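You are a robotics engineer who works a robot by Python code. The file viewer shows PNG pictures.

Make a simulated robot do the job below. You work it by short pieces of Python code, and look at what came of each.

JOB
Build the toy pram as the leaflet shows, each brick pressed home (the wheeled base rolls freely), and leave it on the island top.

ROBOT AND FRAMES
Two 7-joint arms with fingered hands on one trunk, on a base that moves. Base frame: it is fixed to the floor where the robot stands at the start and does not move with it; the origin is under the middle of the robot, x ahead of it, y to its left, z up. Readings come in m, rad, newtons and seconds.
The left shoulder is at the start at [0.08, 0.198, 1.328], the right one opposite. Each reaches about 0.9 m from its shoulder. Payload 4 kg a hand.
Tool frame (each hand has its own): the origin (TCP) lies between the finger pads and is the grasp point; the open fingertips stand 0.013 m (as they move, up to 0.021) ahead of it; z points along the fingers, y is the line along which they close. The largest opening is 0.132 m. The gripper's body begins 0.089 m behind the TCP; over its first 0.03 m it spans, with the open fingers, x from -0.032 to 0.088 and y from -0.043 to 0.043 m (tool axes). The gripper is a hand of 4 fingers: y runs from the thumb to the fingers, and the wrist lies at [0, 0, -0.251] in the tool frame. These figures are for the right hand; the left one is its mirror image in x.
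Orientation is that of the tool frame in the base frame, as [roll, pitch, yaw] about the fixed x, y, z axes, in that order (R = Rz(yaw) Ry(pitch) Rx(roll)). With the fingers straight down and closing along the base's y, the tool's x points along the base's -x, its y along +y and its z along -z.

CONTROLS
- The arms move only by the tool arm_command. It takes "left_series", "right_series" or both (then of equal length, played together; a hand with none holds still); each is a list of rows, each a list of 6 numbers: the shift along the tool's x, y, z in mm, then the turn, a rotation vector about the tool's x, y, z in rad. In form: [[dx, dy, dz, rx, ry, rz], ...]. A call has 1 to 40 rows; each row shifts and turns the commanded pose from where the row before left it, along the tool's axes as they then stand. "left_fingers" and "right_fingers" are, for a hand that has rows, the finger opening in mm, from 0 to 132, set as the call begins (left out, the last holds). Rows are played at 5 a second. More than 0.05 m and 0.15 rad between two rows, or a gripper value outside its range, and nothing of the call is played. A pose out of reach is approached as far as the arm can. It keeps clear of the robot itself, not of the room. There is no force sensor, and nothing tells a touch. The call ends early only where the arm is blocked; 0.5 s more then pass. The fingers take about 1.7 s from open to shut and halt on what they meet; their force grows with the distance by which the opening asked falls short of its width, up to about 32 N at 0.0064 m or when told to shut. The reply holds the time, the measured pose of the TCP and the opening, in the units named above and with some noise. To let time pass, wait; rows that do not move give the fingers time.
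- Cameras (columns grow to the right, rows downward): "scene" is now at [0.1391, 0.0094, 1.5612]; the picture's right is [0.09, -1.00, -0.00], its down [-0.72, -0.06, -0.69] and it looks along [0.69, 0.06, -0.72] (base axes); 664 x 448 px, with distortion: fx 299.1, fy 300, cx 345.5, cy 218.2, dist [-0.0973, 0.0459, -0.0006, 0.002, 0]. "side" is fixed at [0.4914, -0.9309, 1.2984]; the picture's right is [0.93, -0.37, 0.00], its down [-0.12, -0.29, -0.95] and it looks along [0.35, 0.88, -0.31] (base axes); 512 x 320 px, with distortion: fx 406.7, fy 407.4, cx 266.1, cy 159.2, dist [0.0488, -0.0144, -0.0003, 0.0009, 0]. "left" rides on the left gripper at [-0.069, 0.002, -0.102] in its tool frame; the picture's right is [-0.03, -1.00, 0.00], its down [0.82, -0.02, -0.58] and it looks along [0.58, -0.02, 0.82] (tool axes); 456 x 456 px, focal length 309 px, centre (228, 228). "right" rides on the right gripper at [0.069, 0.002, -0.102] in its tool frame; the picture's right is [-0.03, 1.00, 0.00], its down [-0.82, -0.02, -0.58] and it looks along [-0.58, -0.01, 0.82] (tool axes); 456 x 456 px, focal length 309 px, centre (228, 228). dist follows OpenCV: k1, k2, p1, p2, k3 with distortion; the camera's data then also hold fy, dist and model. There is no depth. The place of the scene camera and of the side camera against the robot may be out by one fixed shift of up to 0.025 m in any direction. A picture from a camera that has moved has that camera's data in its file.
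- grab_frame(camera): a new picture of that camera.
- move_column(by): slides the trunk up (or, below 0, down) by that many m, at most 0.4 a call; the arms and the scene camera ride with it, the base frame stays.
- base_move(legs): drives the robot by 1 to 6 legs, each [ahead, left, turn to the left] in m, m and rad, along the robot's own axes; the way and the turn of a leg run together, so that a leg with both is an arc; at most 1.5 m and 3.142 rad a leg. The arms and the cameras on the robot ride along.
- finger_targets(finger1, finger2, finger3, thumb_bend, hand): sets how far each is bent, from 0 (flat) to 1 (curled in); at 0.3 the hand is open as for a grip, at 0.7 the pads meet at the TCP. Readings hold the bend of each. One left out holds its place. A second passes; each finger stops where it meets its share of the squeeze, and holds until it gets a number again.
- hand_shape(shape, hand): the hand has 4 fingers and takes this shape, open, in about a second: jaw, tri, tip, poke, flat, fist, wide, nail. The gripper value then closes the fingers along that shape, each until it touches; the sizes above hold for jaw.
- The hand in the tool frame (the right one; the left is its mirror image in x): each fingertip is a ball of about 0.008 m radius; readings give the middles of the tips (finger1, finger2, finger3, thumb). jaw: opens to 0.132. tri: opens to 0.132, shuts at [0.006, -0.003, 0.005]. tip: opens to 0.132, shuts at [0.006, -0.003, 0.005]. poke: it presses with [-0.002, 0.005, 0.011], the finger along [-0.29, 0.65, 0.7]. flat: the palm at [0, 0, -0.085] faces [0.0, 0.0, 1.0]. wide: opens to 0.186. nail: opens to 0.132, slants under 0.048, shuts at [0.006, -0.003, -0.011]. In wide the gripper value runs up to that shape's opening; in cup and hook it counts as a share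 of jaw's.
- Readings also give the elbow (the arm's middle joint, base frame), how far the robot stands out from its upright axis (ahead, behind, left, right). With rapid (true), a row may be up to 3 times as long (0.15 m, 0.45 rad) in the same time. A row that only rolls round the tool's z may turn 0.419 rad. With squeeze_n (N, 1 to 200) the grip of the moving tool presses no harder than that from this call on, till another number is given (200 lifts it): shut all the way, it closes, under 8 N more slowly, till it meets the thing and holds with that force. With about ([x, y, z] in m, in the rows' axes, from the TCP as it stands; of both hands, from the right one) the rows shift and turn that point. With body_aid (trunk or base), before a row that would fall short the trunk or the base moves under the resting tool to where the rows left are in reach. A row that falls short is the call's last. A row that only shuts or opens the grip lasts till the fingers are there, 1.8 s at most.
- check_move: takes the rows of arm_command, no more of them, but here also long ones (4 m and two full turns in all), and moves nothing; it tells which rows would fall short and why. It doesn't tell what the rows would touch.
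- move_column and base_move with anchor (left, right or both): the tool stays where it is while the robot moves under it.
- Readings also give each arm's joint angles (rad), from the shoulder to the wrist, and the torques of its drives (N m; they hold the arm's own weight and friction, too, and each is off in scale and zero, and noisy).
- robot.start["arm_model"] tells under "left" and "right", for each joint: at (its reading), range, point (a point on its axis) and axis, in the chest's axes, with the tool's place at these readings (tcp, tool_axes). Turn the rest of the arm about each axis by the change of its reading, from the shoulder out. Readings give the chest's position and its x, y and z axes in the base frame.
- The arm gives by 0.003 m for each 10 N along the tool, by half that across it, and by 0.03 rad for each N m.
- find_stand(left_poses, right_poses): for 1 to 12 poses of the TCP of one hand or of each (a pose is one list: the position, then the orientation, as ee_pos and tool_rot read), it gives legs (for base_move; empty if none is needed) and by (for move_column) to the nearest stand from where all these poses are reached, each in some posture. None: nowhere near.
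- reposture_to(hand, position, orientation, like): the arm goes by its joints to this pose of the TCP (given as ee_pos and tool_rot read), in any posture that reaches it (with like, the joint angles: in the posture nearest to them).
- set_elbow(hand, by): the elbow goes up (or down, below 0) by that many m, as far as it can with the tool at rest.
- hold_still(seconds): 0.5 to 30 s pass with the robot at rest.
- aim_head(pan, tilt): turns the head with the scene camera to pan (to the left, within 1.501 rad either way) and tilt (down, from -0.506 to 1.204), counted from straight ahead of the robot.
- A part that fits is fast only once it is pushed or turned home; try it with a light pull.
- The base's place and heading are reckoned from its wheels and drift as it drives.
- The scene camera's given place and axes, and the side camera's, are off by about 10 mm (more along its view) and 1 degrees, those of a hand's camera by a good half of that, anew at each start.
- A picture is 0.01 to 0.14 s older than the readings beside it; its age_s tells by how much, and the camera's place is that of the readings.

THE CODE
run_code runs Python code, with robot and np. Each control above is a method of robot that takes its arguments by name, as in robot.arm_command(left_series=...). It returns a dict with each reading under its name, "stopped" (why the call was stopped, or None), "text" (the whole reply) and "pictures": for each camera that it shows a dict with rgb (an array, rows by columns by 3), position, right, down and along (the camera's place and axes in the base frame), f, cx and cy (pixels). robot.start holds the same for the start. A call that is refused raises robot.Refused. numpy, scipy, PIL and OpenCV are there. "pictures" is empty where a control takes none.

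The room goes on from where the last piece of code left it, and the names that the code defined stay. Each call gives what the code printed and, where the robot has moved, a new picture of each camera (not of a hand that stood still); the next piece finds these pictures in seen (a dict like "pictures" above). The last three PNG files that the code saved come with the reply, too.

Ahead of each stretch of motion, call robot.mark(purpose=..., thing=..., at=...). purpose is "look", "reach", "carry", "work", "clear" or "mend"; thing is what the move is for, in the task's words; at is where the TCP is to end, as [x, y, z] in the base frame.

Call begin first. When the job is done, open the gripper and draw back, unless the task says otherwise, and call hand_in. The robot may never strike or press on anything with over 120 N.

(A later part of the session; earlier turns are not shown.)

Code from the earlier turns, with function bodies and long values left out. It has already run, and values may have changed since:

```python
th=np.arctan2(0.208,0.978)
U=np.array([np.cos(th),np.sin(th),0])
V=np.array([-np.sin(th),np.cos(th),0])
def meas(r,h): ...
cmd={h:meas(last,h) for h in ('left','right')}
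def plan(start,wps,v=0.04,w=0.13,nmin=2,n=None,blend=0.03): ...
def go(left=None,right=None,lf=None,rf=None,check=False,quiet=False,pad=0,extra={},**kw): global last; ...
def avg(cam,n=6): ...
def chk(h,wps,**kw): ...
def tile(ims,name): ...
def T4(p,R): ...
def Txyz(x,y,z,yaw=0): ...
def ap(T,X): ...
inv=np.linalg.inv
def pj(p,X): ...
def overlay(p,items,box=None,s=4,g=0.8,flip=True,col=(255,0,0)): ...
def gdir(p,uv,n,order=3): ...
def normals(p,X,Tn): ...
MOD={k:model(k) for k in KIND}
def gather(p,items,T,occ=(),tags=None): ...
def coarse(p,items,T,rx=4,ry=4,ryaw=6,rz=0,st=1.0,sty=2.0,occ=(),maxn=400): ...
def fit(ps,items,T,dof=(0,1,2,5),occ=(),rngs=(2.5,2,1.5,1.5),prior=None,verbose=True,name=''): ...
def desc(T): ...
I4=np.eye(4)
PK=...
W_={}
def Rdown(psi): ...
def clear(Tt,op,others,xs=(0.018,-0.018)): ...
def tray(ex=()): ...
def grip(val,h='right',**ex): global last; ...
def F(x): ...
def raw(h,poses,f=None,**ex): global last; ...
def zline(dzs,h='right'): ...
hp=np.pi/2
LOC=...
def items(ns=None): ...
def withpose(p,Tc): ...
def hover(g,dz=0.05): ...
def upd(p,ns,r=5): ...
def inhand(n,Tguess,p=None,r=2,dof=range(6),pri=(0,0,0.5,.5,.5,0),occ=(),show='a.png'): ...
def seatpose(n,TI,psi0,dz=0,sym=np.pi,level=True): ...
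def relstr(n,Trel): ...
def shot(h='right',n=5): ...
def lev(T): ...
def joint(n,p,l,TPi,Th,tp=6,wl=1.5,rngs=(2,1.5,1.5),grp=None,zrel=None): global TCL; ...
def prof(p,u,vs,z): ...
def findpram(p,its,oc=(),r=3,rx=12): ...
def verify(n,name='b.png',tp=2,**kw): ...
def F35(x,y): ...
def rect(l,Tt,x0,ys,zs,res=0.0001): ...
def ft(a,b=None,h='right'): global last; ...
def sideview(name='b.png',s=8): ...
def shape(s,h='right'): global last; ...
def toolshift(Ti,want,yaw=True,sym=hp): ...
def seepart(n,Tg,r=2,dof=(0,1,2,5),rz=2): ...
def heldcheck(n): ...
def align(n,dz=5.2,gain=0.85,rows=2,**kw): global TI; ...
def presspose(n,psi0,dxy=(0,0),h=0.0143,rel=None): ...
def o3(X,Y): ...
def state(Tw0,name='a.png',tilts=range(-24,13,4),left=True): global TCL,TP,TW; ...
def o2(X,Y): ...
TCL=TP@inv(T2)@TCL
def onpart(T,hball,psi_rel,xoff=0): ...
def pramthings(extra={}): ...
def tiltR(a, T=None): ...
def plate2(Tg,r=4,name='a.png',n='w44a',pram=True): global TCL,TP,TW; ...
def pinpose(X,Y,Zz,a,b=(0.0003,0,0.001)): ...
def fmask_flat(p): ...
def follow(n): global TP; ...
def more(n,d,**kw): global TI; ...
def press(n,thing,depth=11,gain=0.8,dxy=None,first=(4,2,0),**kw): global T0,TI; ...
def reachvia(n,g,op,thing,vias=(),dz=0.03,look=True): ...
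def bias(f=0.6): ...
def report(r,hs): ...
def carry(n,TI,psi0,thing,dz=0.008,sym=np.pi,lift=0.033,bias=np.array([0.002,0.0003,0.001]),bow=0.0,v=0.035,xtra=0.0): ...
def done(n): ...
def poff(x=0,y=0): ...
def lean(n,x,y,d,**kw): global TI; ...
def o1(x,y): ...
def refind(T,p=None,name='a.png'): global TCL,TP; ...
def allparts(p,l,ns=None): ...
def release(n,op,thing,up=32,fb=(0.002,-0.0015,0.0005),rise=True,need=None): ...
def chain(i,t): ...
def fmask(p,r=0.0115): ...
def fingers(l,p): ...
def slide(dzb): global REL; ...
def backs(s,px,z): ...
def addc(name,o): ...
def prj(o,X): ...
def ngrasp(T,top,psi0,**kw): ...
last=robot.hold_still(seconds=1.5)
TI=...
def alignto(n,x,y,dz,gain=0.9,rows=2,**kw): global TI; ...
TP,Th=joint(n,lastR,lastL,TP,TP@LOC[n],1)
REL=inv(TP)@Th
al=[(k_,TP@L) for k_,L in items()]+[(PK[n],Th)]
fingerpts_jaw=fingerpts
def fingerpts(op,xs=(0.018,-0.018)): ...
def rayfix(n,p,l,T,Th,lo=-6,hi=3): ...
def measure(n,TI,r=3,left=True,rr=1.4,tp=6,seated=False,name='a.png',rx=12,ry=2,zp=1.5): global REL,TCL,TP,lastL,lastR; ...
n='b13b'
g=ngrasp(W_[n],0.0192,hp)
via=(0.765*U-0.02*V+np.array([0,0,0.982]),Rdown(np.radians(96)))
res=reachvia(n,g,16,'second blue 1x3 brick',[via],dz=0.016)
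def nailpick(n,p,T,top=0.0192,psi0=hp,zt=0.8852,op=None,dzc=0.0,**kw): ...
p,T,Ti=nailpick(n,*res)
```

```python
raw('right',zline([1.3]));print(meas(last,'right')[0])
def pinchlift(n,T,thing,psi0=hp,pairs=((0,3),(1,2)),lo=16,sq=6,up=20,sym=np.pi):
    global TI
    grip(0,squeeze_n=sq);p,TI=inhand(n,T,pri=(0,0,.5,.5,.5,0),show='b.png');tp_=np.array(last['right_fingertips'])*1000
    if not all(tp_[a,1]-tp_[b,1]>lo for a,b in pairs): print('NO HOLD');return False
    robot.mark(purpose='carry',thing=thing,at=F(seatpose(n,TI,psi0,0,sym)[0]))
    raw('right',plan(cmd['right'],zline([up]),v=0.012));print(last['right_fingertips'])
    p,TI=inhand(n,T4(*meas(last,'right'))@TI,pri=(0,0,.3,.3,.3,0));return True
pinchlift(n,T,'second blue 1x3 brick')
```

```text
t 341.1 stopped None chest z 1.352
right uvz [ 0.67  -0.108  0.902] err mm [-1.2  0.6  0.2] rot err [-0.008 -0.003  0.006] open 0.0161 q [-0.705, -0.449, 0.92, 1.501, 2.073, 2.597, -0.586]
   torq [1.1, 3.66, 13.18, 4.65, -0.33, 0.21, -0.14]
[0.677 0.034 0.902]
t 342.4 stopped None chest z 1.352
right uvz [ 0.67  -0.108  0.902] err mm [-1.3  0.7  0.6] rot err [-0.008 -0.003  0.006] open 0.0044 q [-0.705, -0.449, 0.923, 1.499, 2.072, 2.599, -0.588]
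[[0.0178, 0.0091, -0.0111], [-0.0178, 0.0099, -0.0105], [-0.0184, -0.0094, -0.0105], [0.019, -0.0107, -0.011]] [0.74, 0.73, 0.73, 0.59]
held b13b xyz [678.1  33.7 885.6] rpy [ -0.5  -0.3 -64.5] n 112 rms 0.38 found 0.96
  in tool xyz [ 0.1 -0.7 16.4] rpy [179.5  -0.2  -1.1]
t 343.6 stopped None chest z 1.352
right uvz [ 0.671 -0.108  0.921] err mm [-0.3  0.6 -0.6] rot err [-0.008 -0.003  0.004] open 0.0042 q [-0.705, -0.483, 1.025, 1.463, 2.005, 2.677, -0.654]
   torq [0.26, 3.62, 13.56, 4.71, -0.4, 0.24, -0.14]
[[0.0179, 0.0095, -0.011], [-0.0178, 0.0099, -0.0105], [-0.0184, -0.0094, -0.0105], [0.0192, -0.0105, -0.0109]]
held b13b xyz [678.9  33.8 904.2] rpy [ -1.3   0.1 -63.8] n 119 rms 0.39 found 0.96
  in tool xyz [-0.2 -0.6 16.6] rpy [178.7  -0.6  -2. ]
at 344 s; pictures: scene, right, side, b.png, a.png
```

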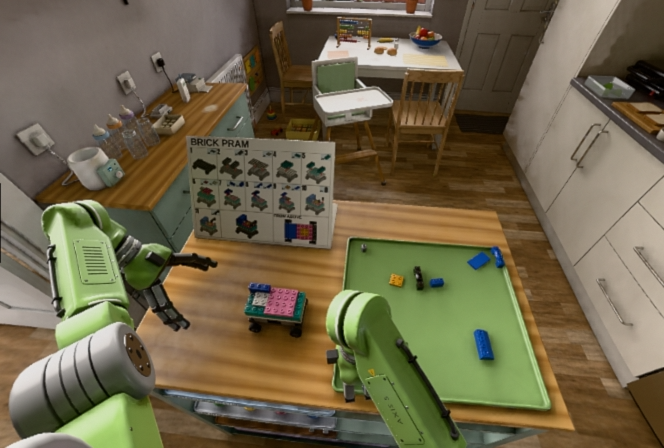

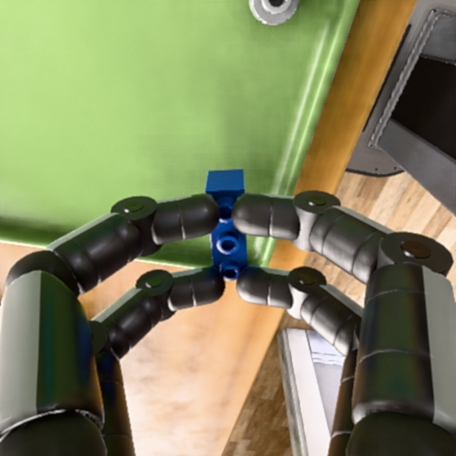

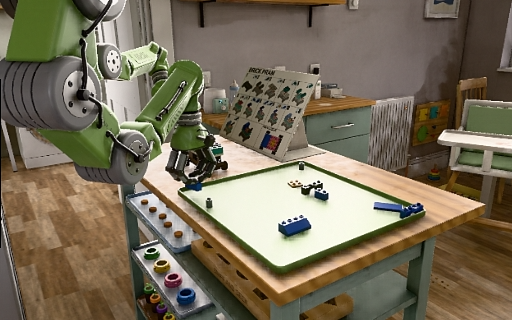

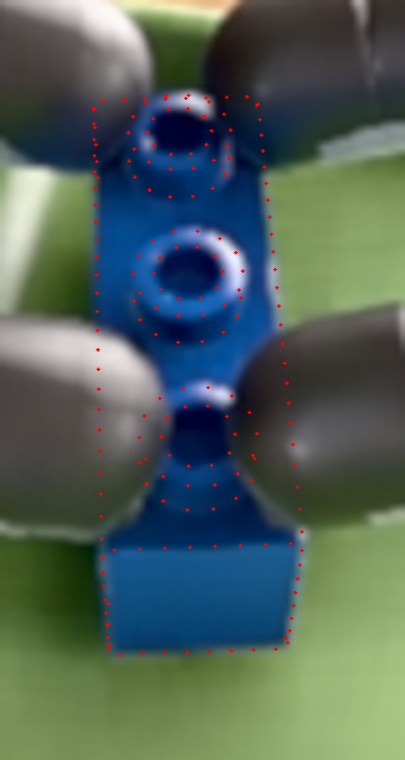

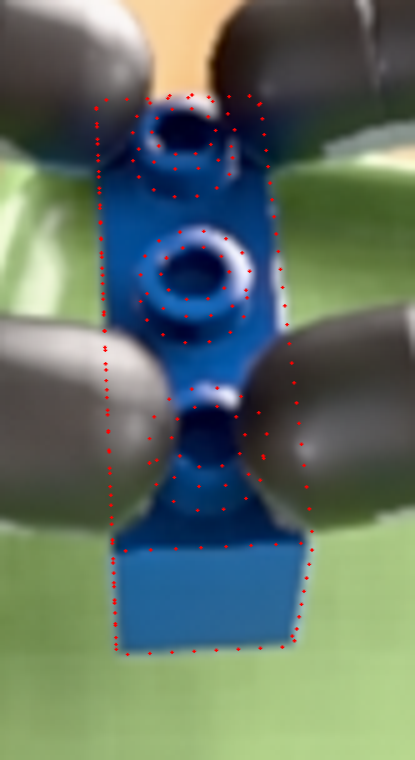

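```python
t=seatpose(n,TI,hp,0);print(clear(T4(*t),0.004,pramthings()),clear(T4(*t),0.014,pramthings()))
if carry(n,TI,hp,'second blue 1x3 brick',dz=0.009,lift=0.0,bias=poff(-1,-2),bow=0.05):
    print(last['right_fingertips']);TI=measure(n,TI,tp=1,rx=5)
```

```text
[(8.3, 'b13a'), (10.3, 'w22'), (13.0, 'pink')] [(5.2, 'b13a'), (10.0, 'w22'), (12.2, 'pink')]
t 346.4 stopped None chest z 1.3525
right uvz [0.771 0.126 0.985] err mm [-1.7  2.2  2. ] rot err [-0.002  0.002  0.007] open 0.0041 q [-0.908, 0.707, 0.307, 0.908, 2.169, 2.484, -0.049]
[[0.0179, 0.0095, -0.011], [-0.0178, 0.0099, -0.0105], [-0.018, -0.0084, -0.0109], [0.0192, -0.0105, -0.0109]]
R only: dXYZ [-1.77 -1.52 11.27] rot [-1.5   0.44  0.76]
   joint n [794, 112, 966, 85] found [0.97, 0.92, 0.96, 0.93] rms 0.29
JOINT: dXYZ [-2.5  -1.53  9.96] rot [-1.65  0.33  0.9 ] | in tool xyz [-0.3 -0.4 17.3] rpy [178.5  -0.5  -2.4] | pram xyz [762.1 248.  913. ] rpy [  0.    0.  -78.3]
at 346 s; pictures: scene, right, side, a.png
```

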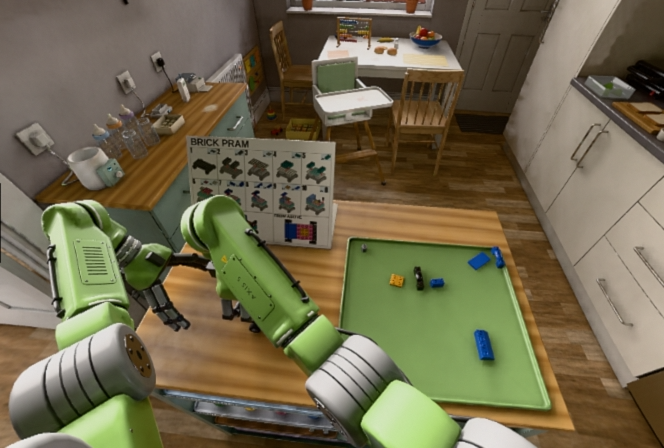

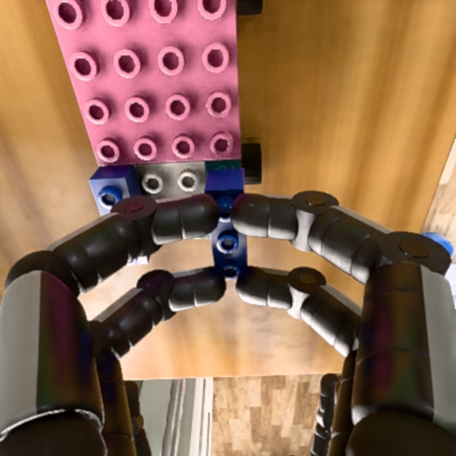

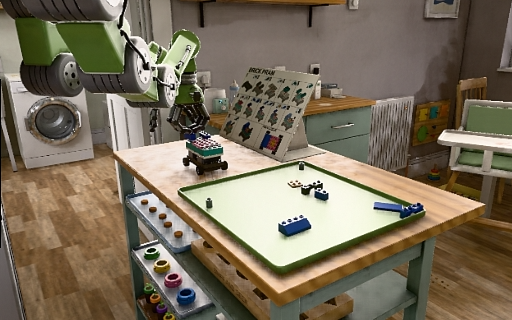

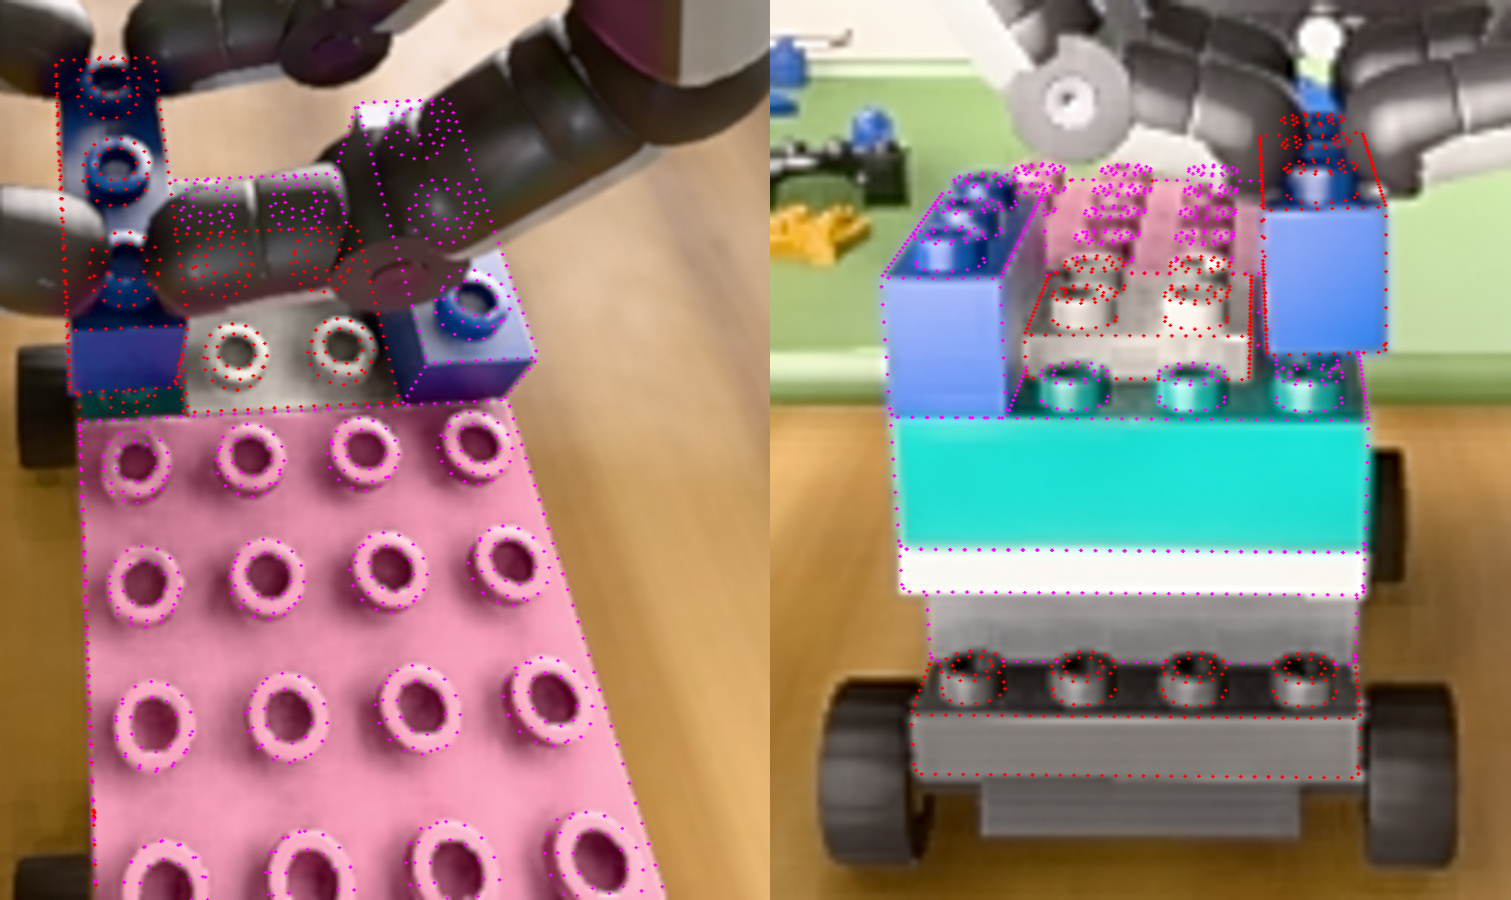

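```python
alignto(n,-0.8,-0.7,5.8)
```

```text
t 347.2 stopped None chest z 1.3524
right uvz [0.772 0.125 0.98 ] err mm [-2.1  2.2  0.7] rot err [-0.004  0.003  0.009] open 0.0042 q [-0.902, 0.702, 0.297, 0.915, 2.18, 2.471, -0.03]
   torq [1.36, 11.95, 16.23, 5.35, -0.36, 0.23, -0.15]
[[0.0175, 0.008, -0.0107], [-0.0172, 0.0091, -0.0118], [-0.0181, -0.0087, -0.0123], [0.0192, -0.0105, -0.0109]]
R only: dXYZ [ 0.68 -0.56  6.31] rot [-1.74  0.55  0.58]
   joint n [802, 105, 876, 73] found [0.98, 0.89, 0.95, 0.97] rms 0.30
JOINT: dXYZ [-0.1  -0.44  4.85] rot [-1.72  0.47  1.29] | in tool xyz [ 0.  -0.4 17. ] rpy [178.5  -0.6  -3.5] | pram xyz [761.3 248.5 913. ] rpy [  0.    0.  -78.2]
at 347 s; pictures: scene, right, side, a.png
```

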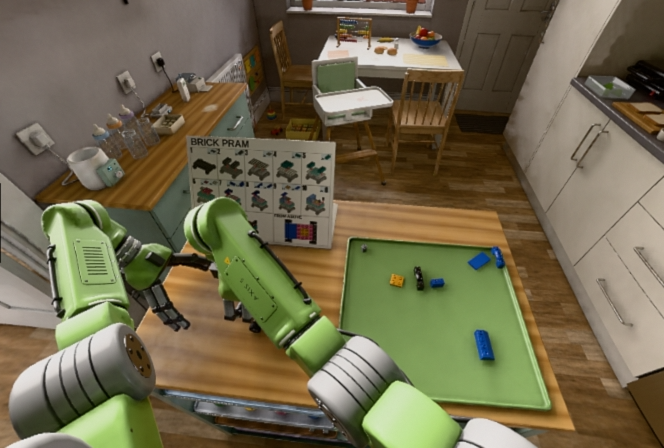

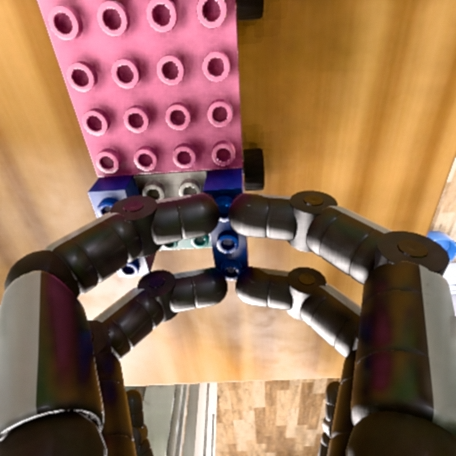

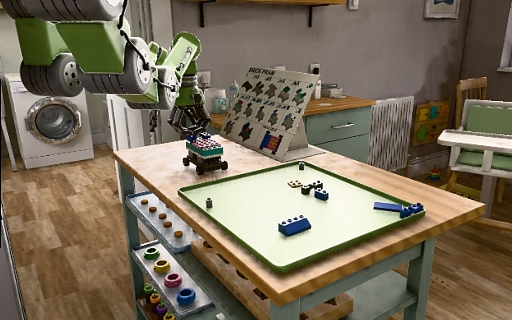

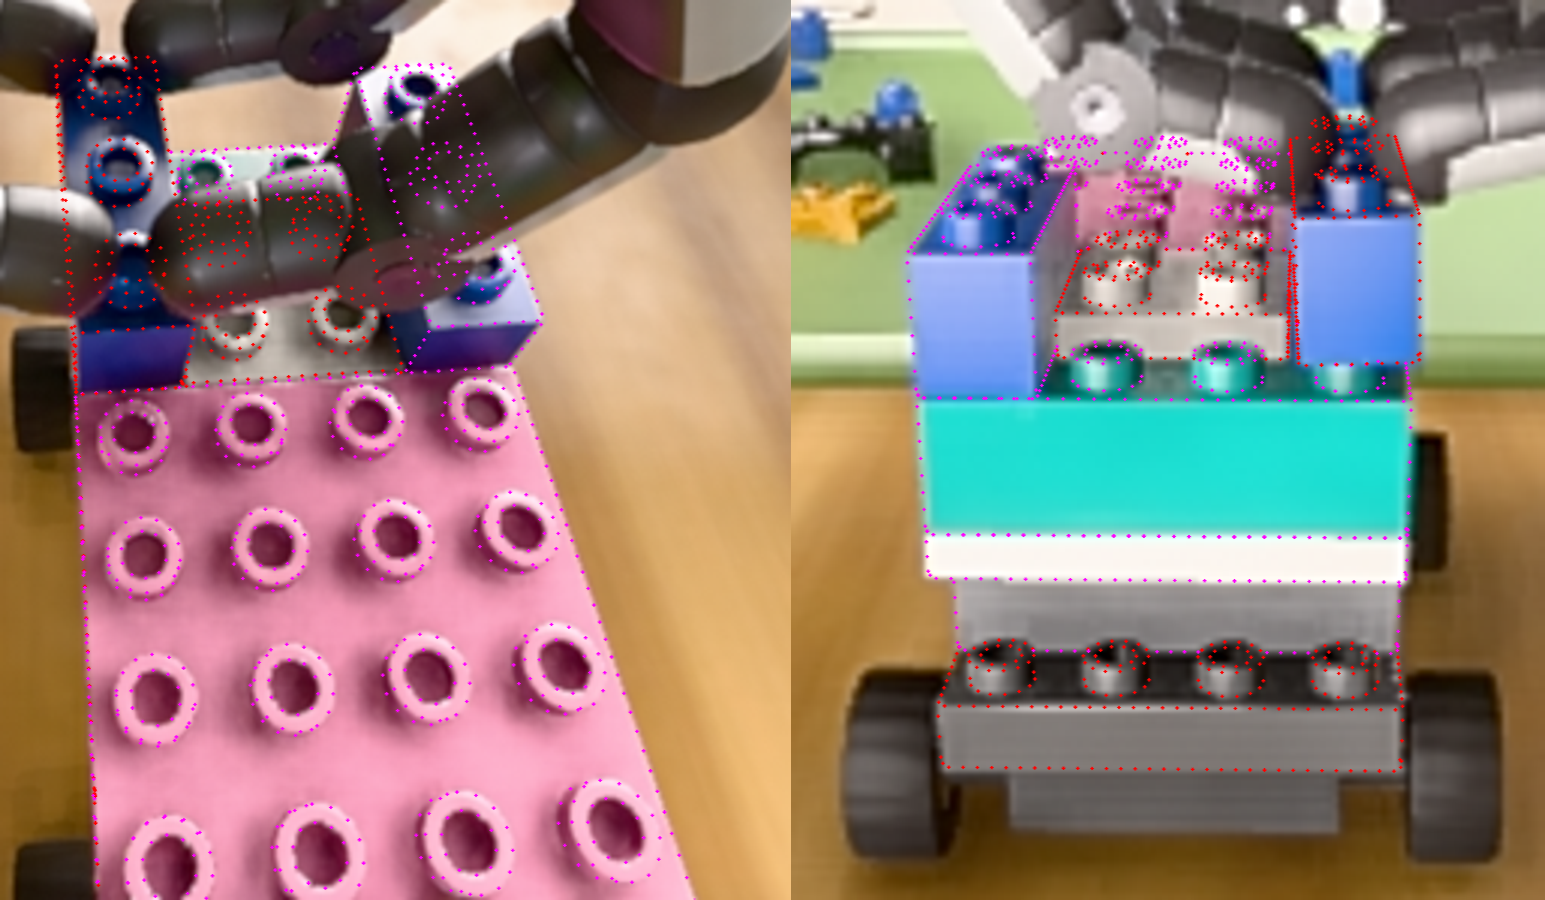

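```python
press(n,'second blue 1x3 brick',depth=10,gain=0.9,first=(3.5,1.8,0),tp=1)
```

```text
t 348.9 stopped None chest z 1.352
right uvz [0.772 0.126 0.973] err mm [-2.2  3.   9.3] rot err [ 0.002 -0.005  0.01 ] open 0.0062 q [-0.904, 0.71, 0.267, 0.92, 2.208, 2.428, 0.023]
   torq [2.07, 6.11, 6.57, 1.5, -0.8, -0.62, -0.05]
F 14.22020021457792 [[0.0178, 0.0092, -0.0121], [-0.0172, 0.0091, -0.0118], [-0.0181, -0.0087, -0.0123], [0.0201, -0.0105, -0.0125]]
R only: dXYZ [ 1.15 -0.06  1.25] rot [ 0.03 -0.37  0.08]
   joint n [1139, 94, 785, 66] found [0.98, 0.95, 0.95, 0.95] rms 0.28
JOINT: dXYZ [0.22 0.07 0.01] rot [ 0.23 -0.25  0.04] | in tool xyz [ 0.  -0.8 15.9] rpy [179.9   0.3  -3.4] | pram xyz [761.5 249.7 912.7] rpy [  0.    0.  -78.2]
at 349 s; pictures: scene, right, side, b.png
```

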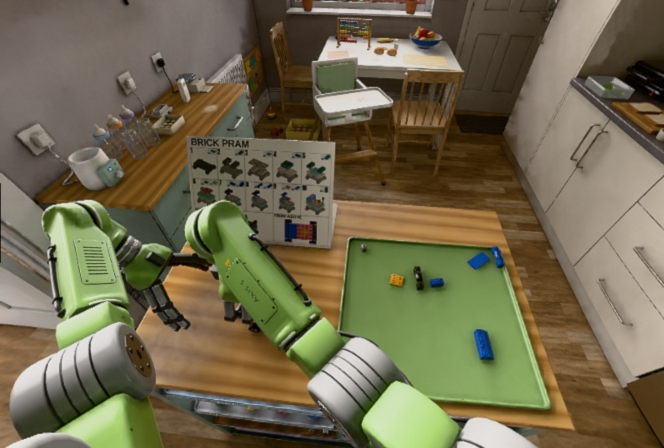

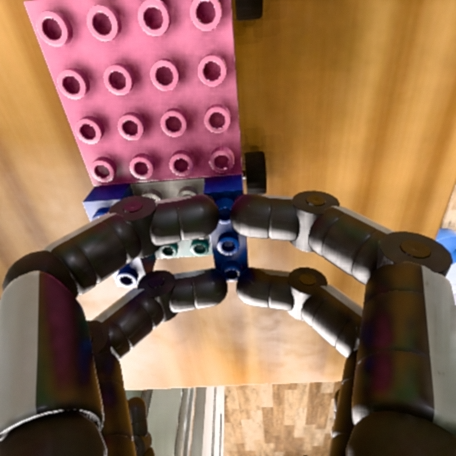

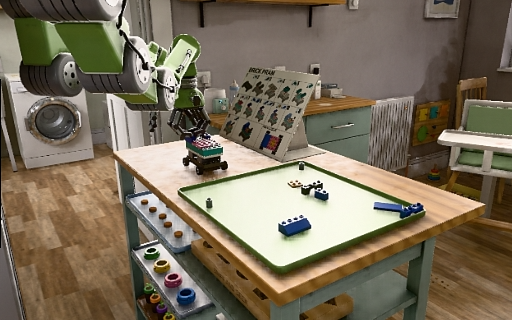

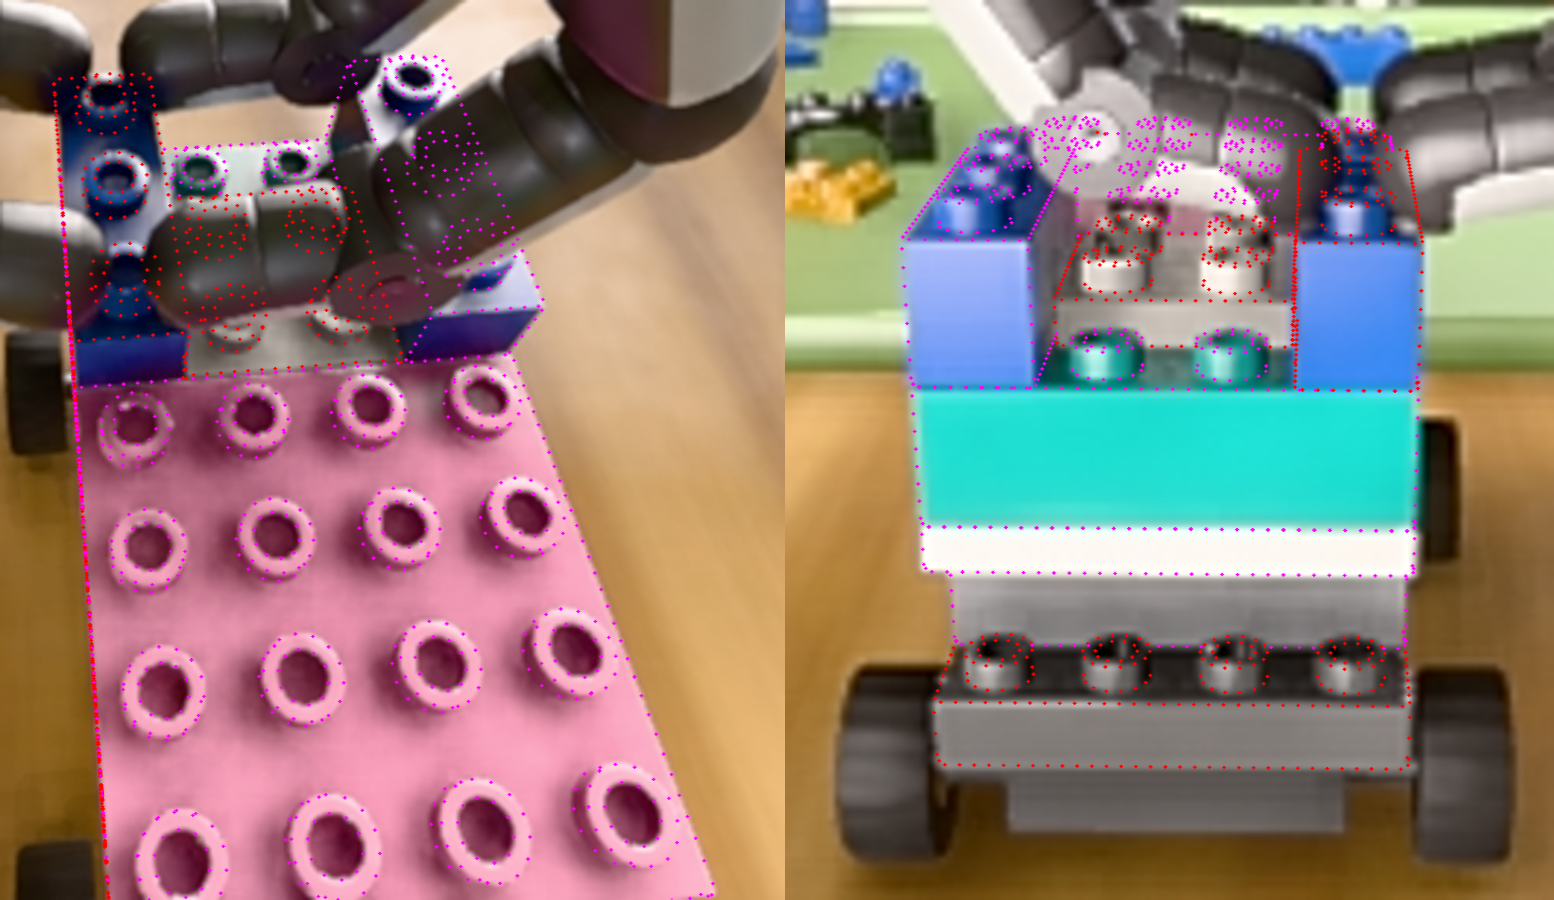

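```python
ok=release(n,15,'second blue 1x3 brick',up=22,need=12.5)
if ok:
    verify(n,rx=6,tp=1)
    E=(REL[:3,3]-LOC[n][:3,3])*1000
    if np.abs(E).max()<0.6:
        done(n);n='b12'
        g=ngrasp(W_[n],0.0192,hp,xoff=-0.018);print(g[0]@U,g[0]@V,g[0][2],np.degrees(np.arctan2(-g[1][1,0],-g[1][0,0])-th),clear(T4(*g),0.016,tray([n])))
        TIg=inv(T4(*g))@W_[n];t=seatpose(n,TIg,0,0);print('seat uvz',t[0]@U,t[0]@V,t[0][2],clear(T4(*t),0.002,pramthings()),clear(T4(*t),0.014,pramthings()))
        print(chk('right',[hover(t,0.03),hover(t,-0.008)]))
```

```text
t 349.6 stopped None chest z 1.3533
right uvz [0.772 0.125 0.975] err mm [-1.8  1.2  1. ] rot err [-0.004 -0.001  0.01 ] open 0.0045 q [-0.904, 0.707, 0.279, 0.918, 2.194, 2.447, 0.009]
   torq [-0.14, 12.08, 15.57, 5.25, -0.22, 0.56, 0.04]
t 351.5 stopped None chest z 1.3534
right uvz [0.773 0.126 0.975] err mm [-1.   1.6 -0.1] rot err [-0.002  0.     0.01 ] open 0.0138 q [-0.906, 0.702, 0.284, 0.922, 2.19, 2.454, 0.005]
   torq [0.54, 12.33, 16.07, 4.89, -0.4, 0.21, -0.11]
tips [ 15.   15.1 -15.9 -15.4]
t 352.8 stopped None chest z 1.3534
right uvz [0.772 0.126 0.997] err mm [-2.   1.3 -0.4] rot err [-0.002  0.     0.01 ] open 0.0138 q [-0.906, 0.7, 0.346, 0.902, 2.124, 2.539, -0.059]
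   torq [0.64, 12.73, 15.61, 4.96, -0.2, 0.09, -0.01]
R only: dXYZ [ 2.98 -0.05  3.36] rot [ 0.01 -2.14 -0.01]
   joint n [1247, 203, 951, 174] found [0.98, 0.98, 0.96, 0.97] rms 0.29
JOINT: dXYZ [1.25 0.07 0.45] rot [-0.01 -1.85  0.26] | in tool xyz [ 0.3 -1.5 38.9] rpy [-180.     1.7   -3.6] | pram xyz [762.  250.2 912.6] rpy [  0.    0.  -78.2]
at 353 s; pictures: scene, right, side, b.png
```

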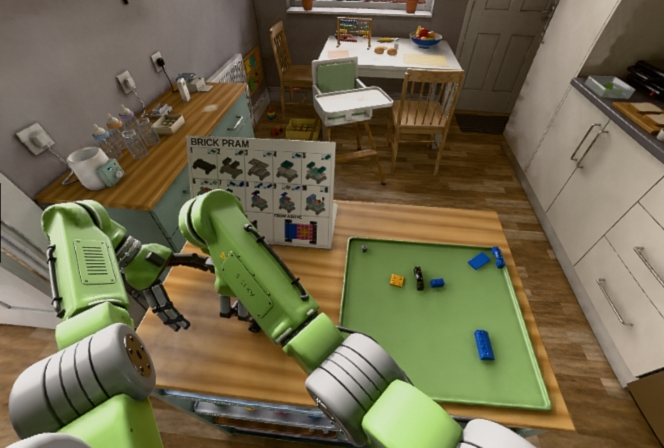

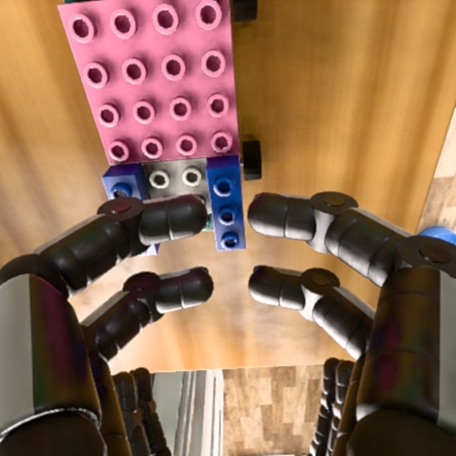

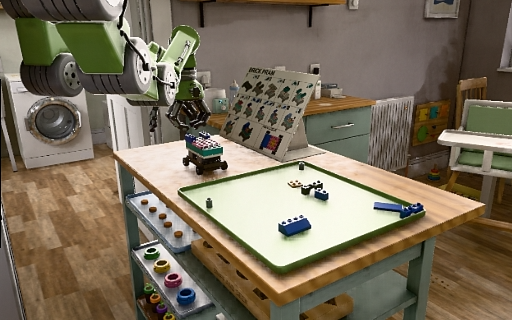

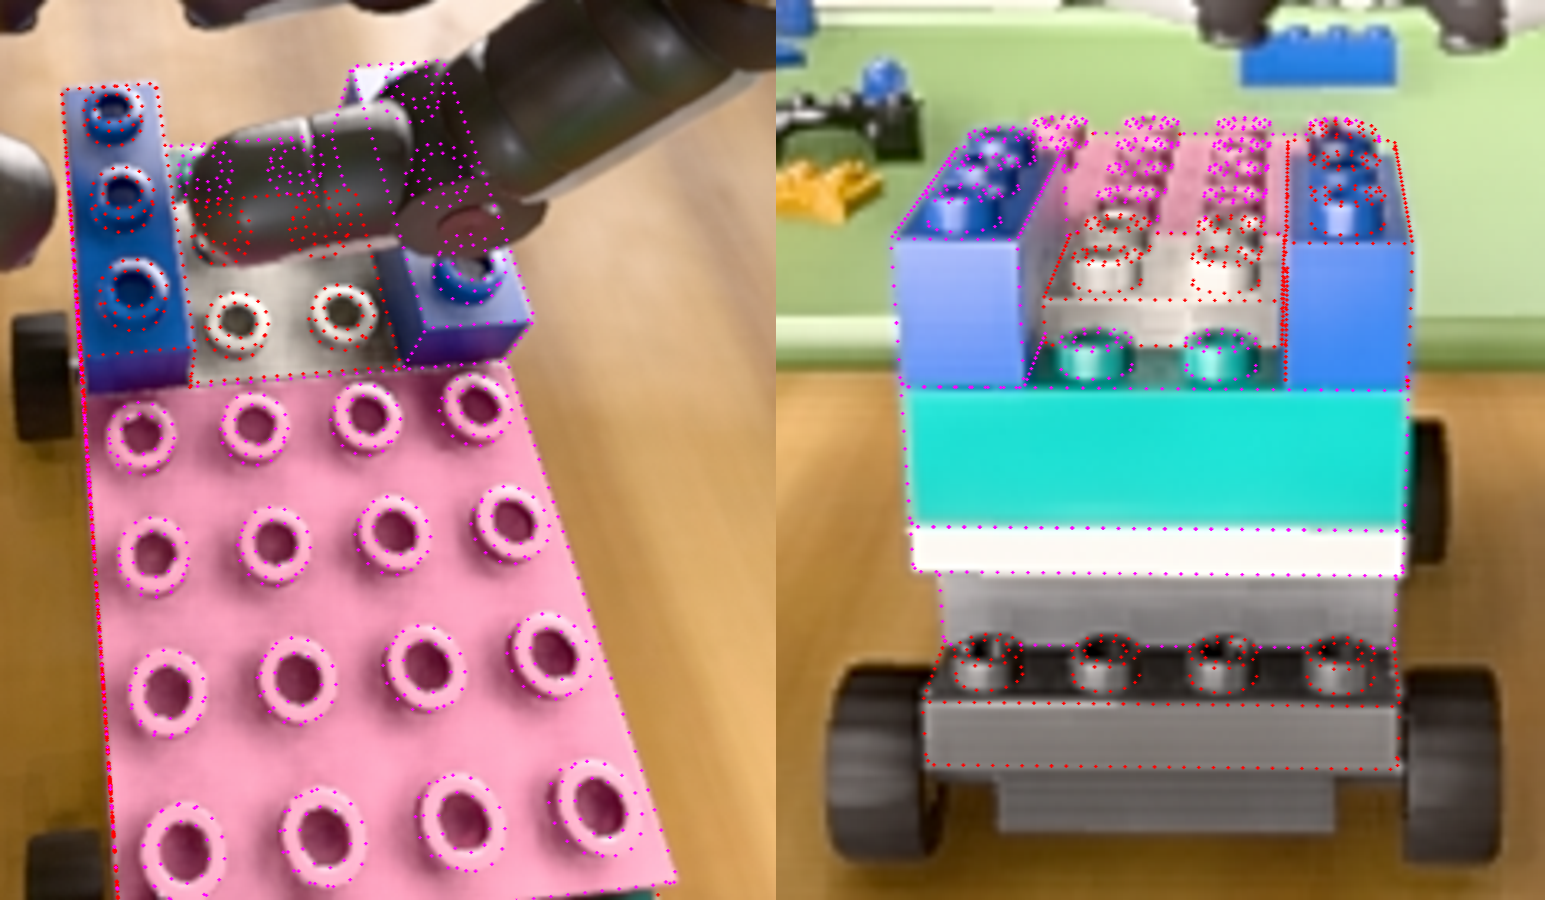

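```python
def nomfit(n,tp=1,name='b.png'):
    global TP,REL
    TP,Th=joint(n,lastR,lastL,TP,TP@LOC[n],tp);REL=inv(TP)@Th;print('from nominal:',relstr(n,REL))
    al=[(k_,TP@L) for k_,L in items()]+[(PK[n],Th)];tile([overlay(q,al,s=None) for q in (lastR,lastL) if q is not None],name)
    return np.abs((REL[:3,3]-LOC[n][:3,3])*1000).max()
if nomfit(n)<0.6:
    done(n);n='b12'
    g=ngrasp(W_[n],0.0192,hp,xoff=-0.018);print(g[0]@U,g[0]@V,g[0][2],np.degrees(np.arctan2(-g[1][1,0],-g[1][0,0])-th),clear(T4(*g),0.016,tray([n])))
    TIg=inv(T4(*g))@W_[n];t=seatpose(n,TIg,0,0);print('seat uvz',t[0]@U,t[0]@V,t[0][2],clear(T4(*t),0.002,pramthings()),clear(T4(*t),0.014,pramthings()))
    print(chk('right',[hover(t,0.03),hover(t,-0.008)]))
```

```text
joint n [1255, 204, 965, 166] found [0.98, 0.96, 0.96, 0.98] rms 0.28
from nominal: dXYZ [ 0.    0.06 -0.07] rot [-0.17  0.25  0.13]
built ['base', 'greyA', 'greyB', 'w44a', 'w44b', 'tealD', 'tealB', 'tealA', 'tealC', 'pink', 'w22', 'b13a', 'b13b']
0.9250935905938718 -0.32803326728568205 0.9009121819388435 100.66543358593836 [(29.3, 'karch'), (72.2, 'tile'), (78.4, 'yel')]
seat uvz 0.779566153283293 0.14230173511202154 0.9733494620788469 [(1.3, 'b13b'), (10.3, 'b13a'), (10.5, 'w22')] [(1.0, 'b13b'), (9.8, 'w22'), (10.3, 'b13a')]
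(15, 'every row is in reach')
at 353 s; pictures: scene, side, b.png
```

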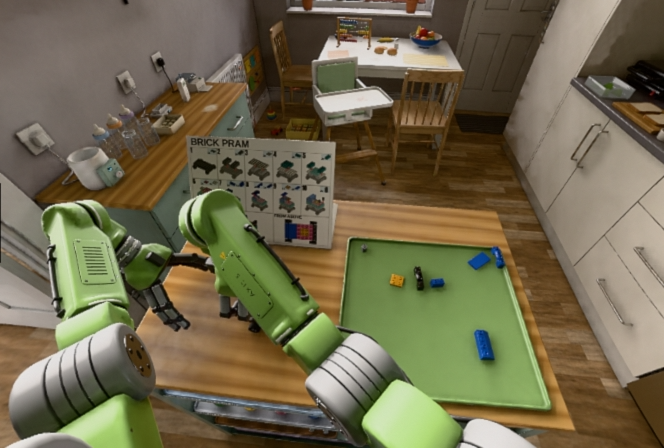

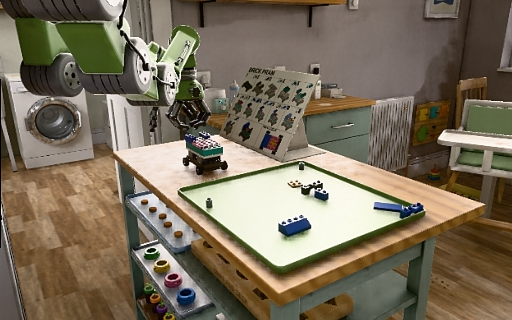

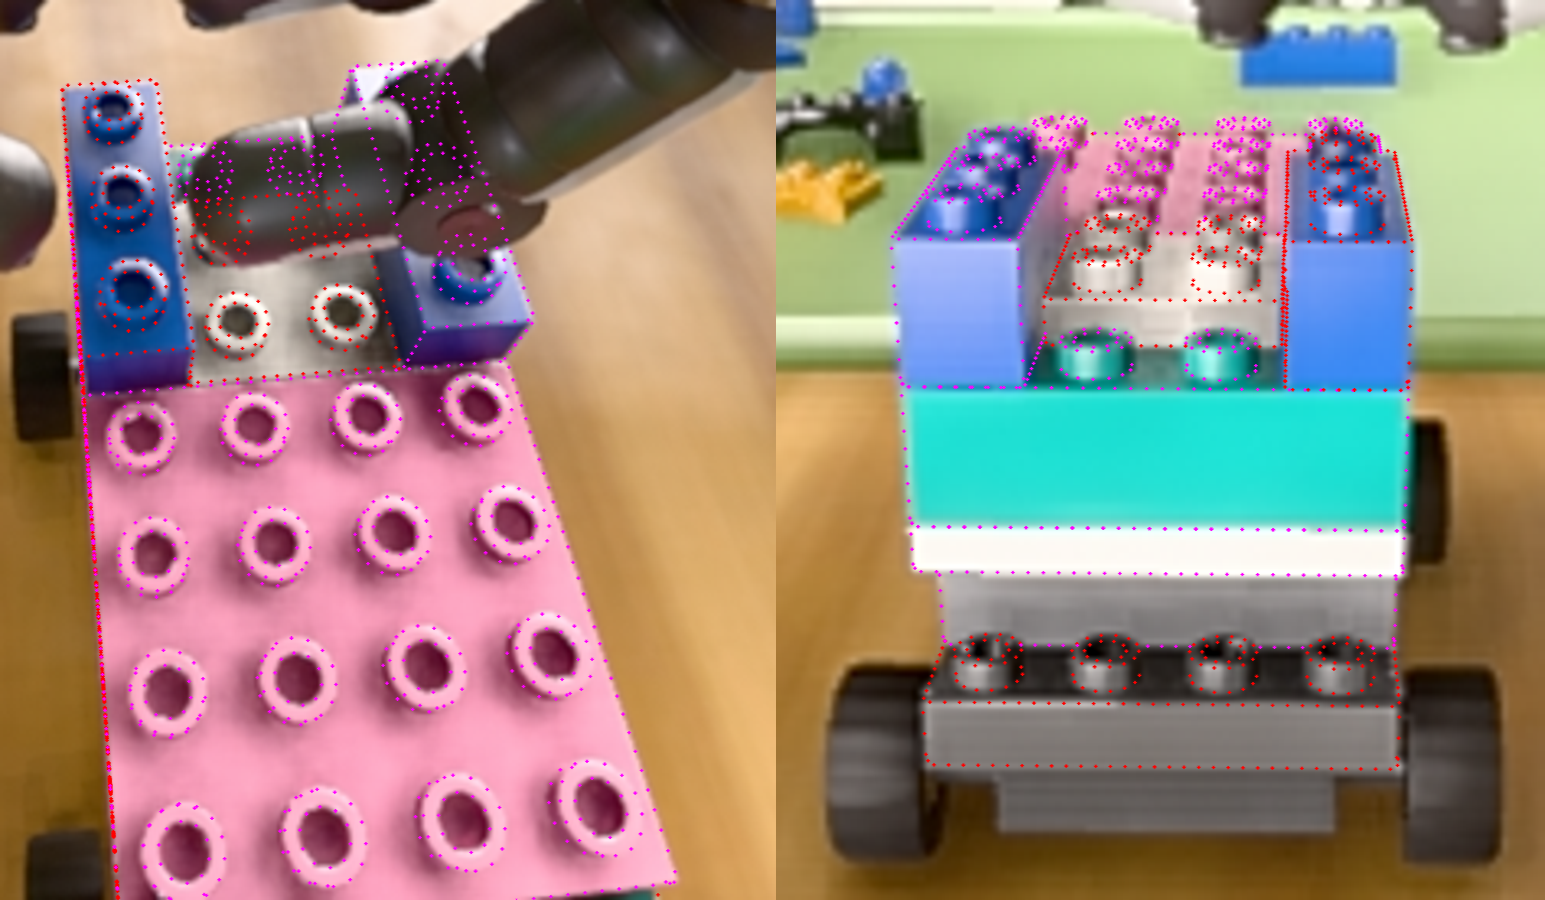

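```python
via=(0.83*U-0.06*V+np.array([0,0,0.99]),Rdown(np.radians(95)))
res=reachvia(n,g,15,'blue 1x2 brick',[via],dz=0.02)
if res:
    p,T=res;upd(p,['karch'],r=4) if False else None
```

```text
(15, 'every row is in reach')
path clear (19.0, 'b12')
t 356.1 stopped None chest z 1.3478
right uvz [ 0.926 -0.325  0.922] err mm [0.4 3.  1.6] rot err [-0.001  0.     0.   ] open 0.0138 q [0.0, 0.318, 0.62, 0.935, 2.243, 2.384, -1.1]
b12 xyz [ 967.  -109.4  887.7] rpy [  0.    0.  -68.1] n 142 rms 0.44 found 0.96
 was xyz [ 966.2 -111.8  884.9] rpy [  0.    0.  -67.3]
at 356 s; pictures: scene, right, side, a.png
```

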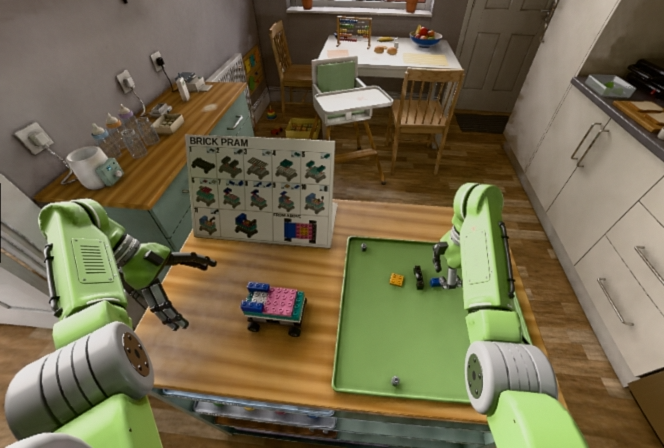

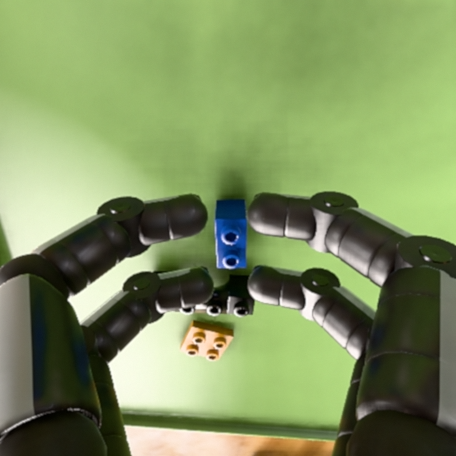

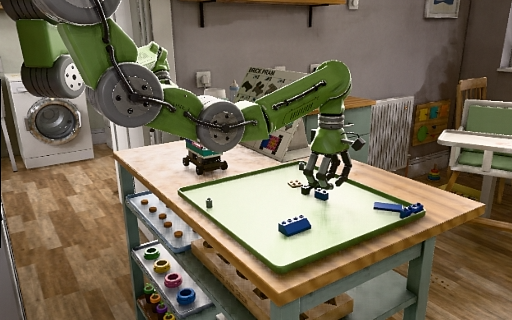

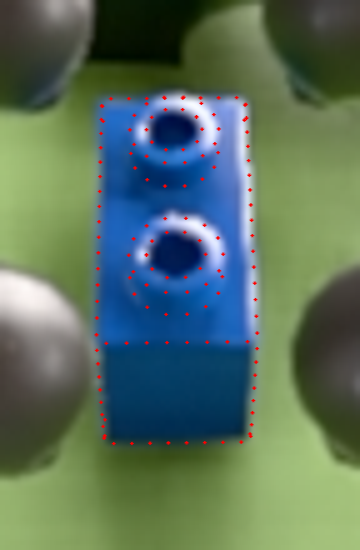

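```python
p,T,Ti=nailpick(n,p,T,xoff=-0.018,dzc=0.0005)
T1=T.copy();T1[2,3]=0.8851;T1=fit(p,[(PK[n],I4)],T1,dof=(0,1,5),name=n);print(desc(inv(p['tool'])@T1))
```

```text
b12 xyz [ 966.3 -107.6  885.2] rpy [  0.    0.  -68.1] n 136 rms 0.50 found 0.98
[(27.9, 'karch'), (73.2, 'tile'), (77.0, 'yel')]
t 357.1 stopped None chest z 1.3426
right uvz [ 0.927 -0.325  0.903] err mm [1.3 1.6 2. ] rot err [-0.004  0.004  0.005] open 0.0138 q [-0.003, 0.333, 0.552, 0.96, 2.272, 2.34, -1.056]
b12 xyz [ 968.1 -110.3  886.8] rpy [  0.   0. -68.] n 131 rms 0.40 found 0.98
  in tool xyz [-15.9  -0.2  15.7] rpy [-179.7   -0.1    0.3] 0.0138
tip over top [6.944 7.444 7.644 7.444] [[0.018, 0.015, -0.0104], [-0.0184, 0.0164, -0.0109], [-0.017, -0.0159, -0.0111], [0.019, -0.0154, -0.0109]]
b12 xyz [ 967.5 -108.9  885.1] rpy [  0.    0.  -68.3] n 137 rms 0.49 found 0.97
xyz [-17.5  -0.3  17.5] rpy [-179.7   -0.1    0.5]
at 357 s; pictures: scene, right, side, a.png
```

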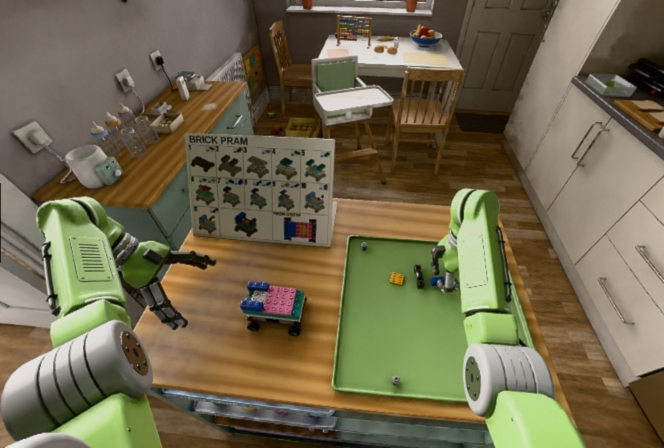

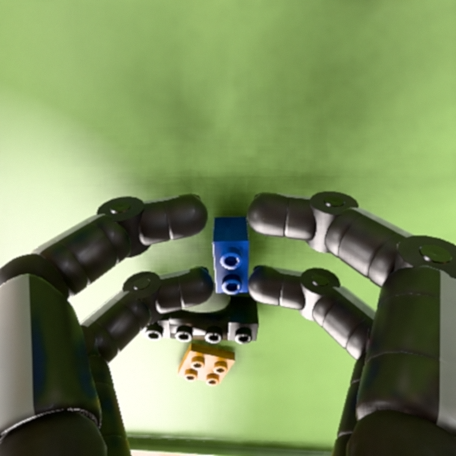

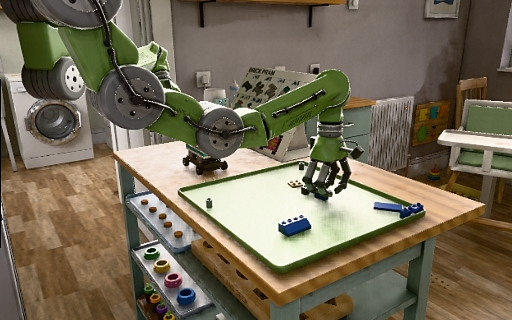

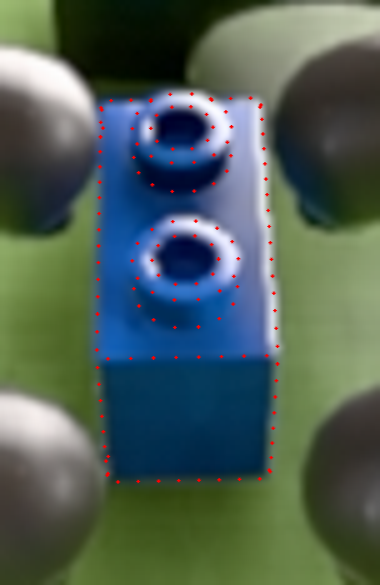

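```python
raw('right',zline([-1.3]));print(meas(last,'right')[0]*1000)
pinchlift(n,T1,'blue 1x2 brick',psi0=0,pairs=((1,2),),lo=13.5,sq=5)
```

```text
t 357.6 stopped None chest z 1.3426
right uvz [ 0.926 -0.325  0.899] err mm [0.5 1.5 0.2] rot err [-0.003  0.003  0.005] open 0.0138 q [-0.003, 0.335, 0.546, 0.96, 2.278, 2.334, -1.052]
   torq [0.93, 10.75, 15.59, 5.48, -0.17, 0.06, -0.02]
[ 973.2 -125.2  899.5]
t 358.9 stopped None chest z 1.3426
right uvz [ 0.926 -0.325  0.9  ] err mm [0.6 1.5 0.5] rot err [-0.003  0.003  0.005] open 0.0035 q [-0.003, 0.333, 0.548, 0.96, 2.276, 2.334, -1.052]
[[0.0183, 0.0054, -0.0119], [-0.0178, 0.0131, -0.0106], [-0.0183, -0.013, -0.0117], [0.0187, -0.0065, -0.0115]] [0.76, 0.72, 0.72, 0.86]
held b12 xyz [ 968.1 -110.5  886.8] rpy [  0.1  -0.5 -67.8] n 92 rms 0.39 found 1.00
  in tool xyz [-15.6  -0.8  13. ] rpy [-179.7    0.4    0. ]
t 360.1 stopped None chest z 1.3426
right uvz [ 0.925 -0.325  0.919] err mm [0.1 1.6 0.1] rot err [-0.003  0.003  0.005] open 0.003 q [-0.003, 0.323, 0.609, 0.953, 2.222, 2.41, -1.107]
   torq [0.3, 10.58, 15.54, 4.7, -0.33, 0.25, -0.11]
[[0.0183, 0.0054, -0.0119], [-0.0181, 0.0131, -0.0107], [-0.0183, -0.013, -0.0117], [0.0187, -0.0065, -0.0115]]
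held b12 xyz [ 968.1 -111.2  907. ] rpy [  0.3  -1.2 -67.7] n 91 rms 0.32 found 0.98
  in tool xyz [-14.7  -0.9  12.3] rpy [-179.5    1.1   -0.1]
at 360 s; pictures: scene, right, side, b.png, a.png
```

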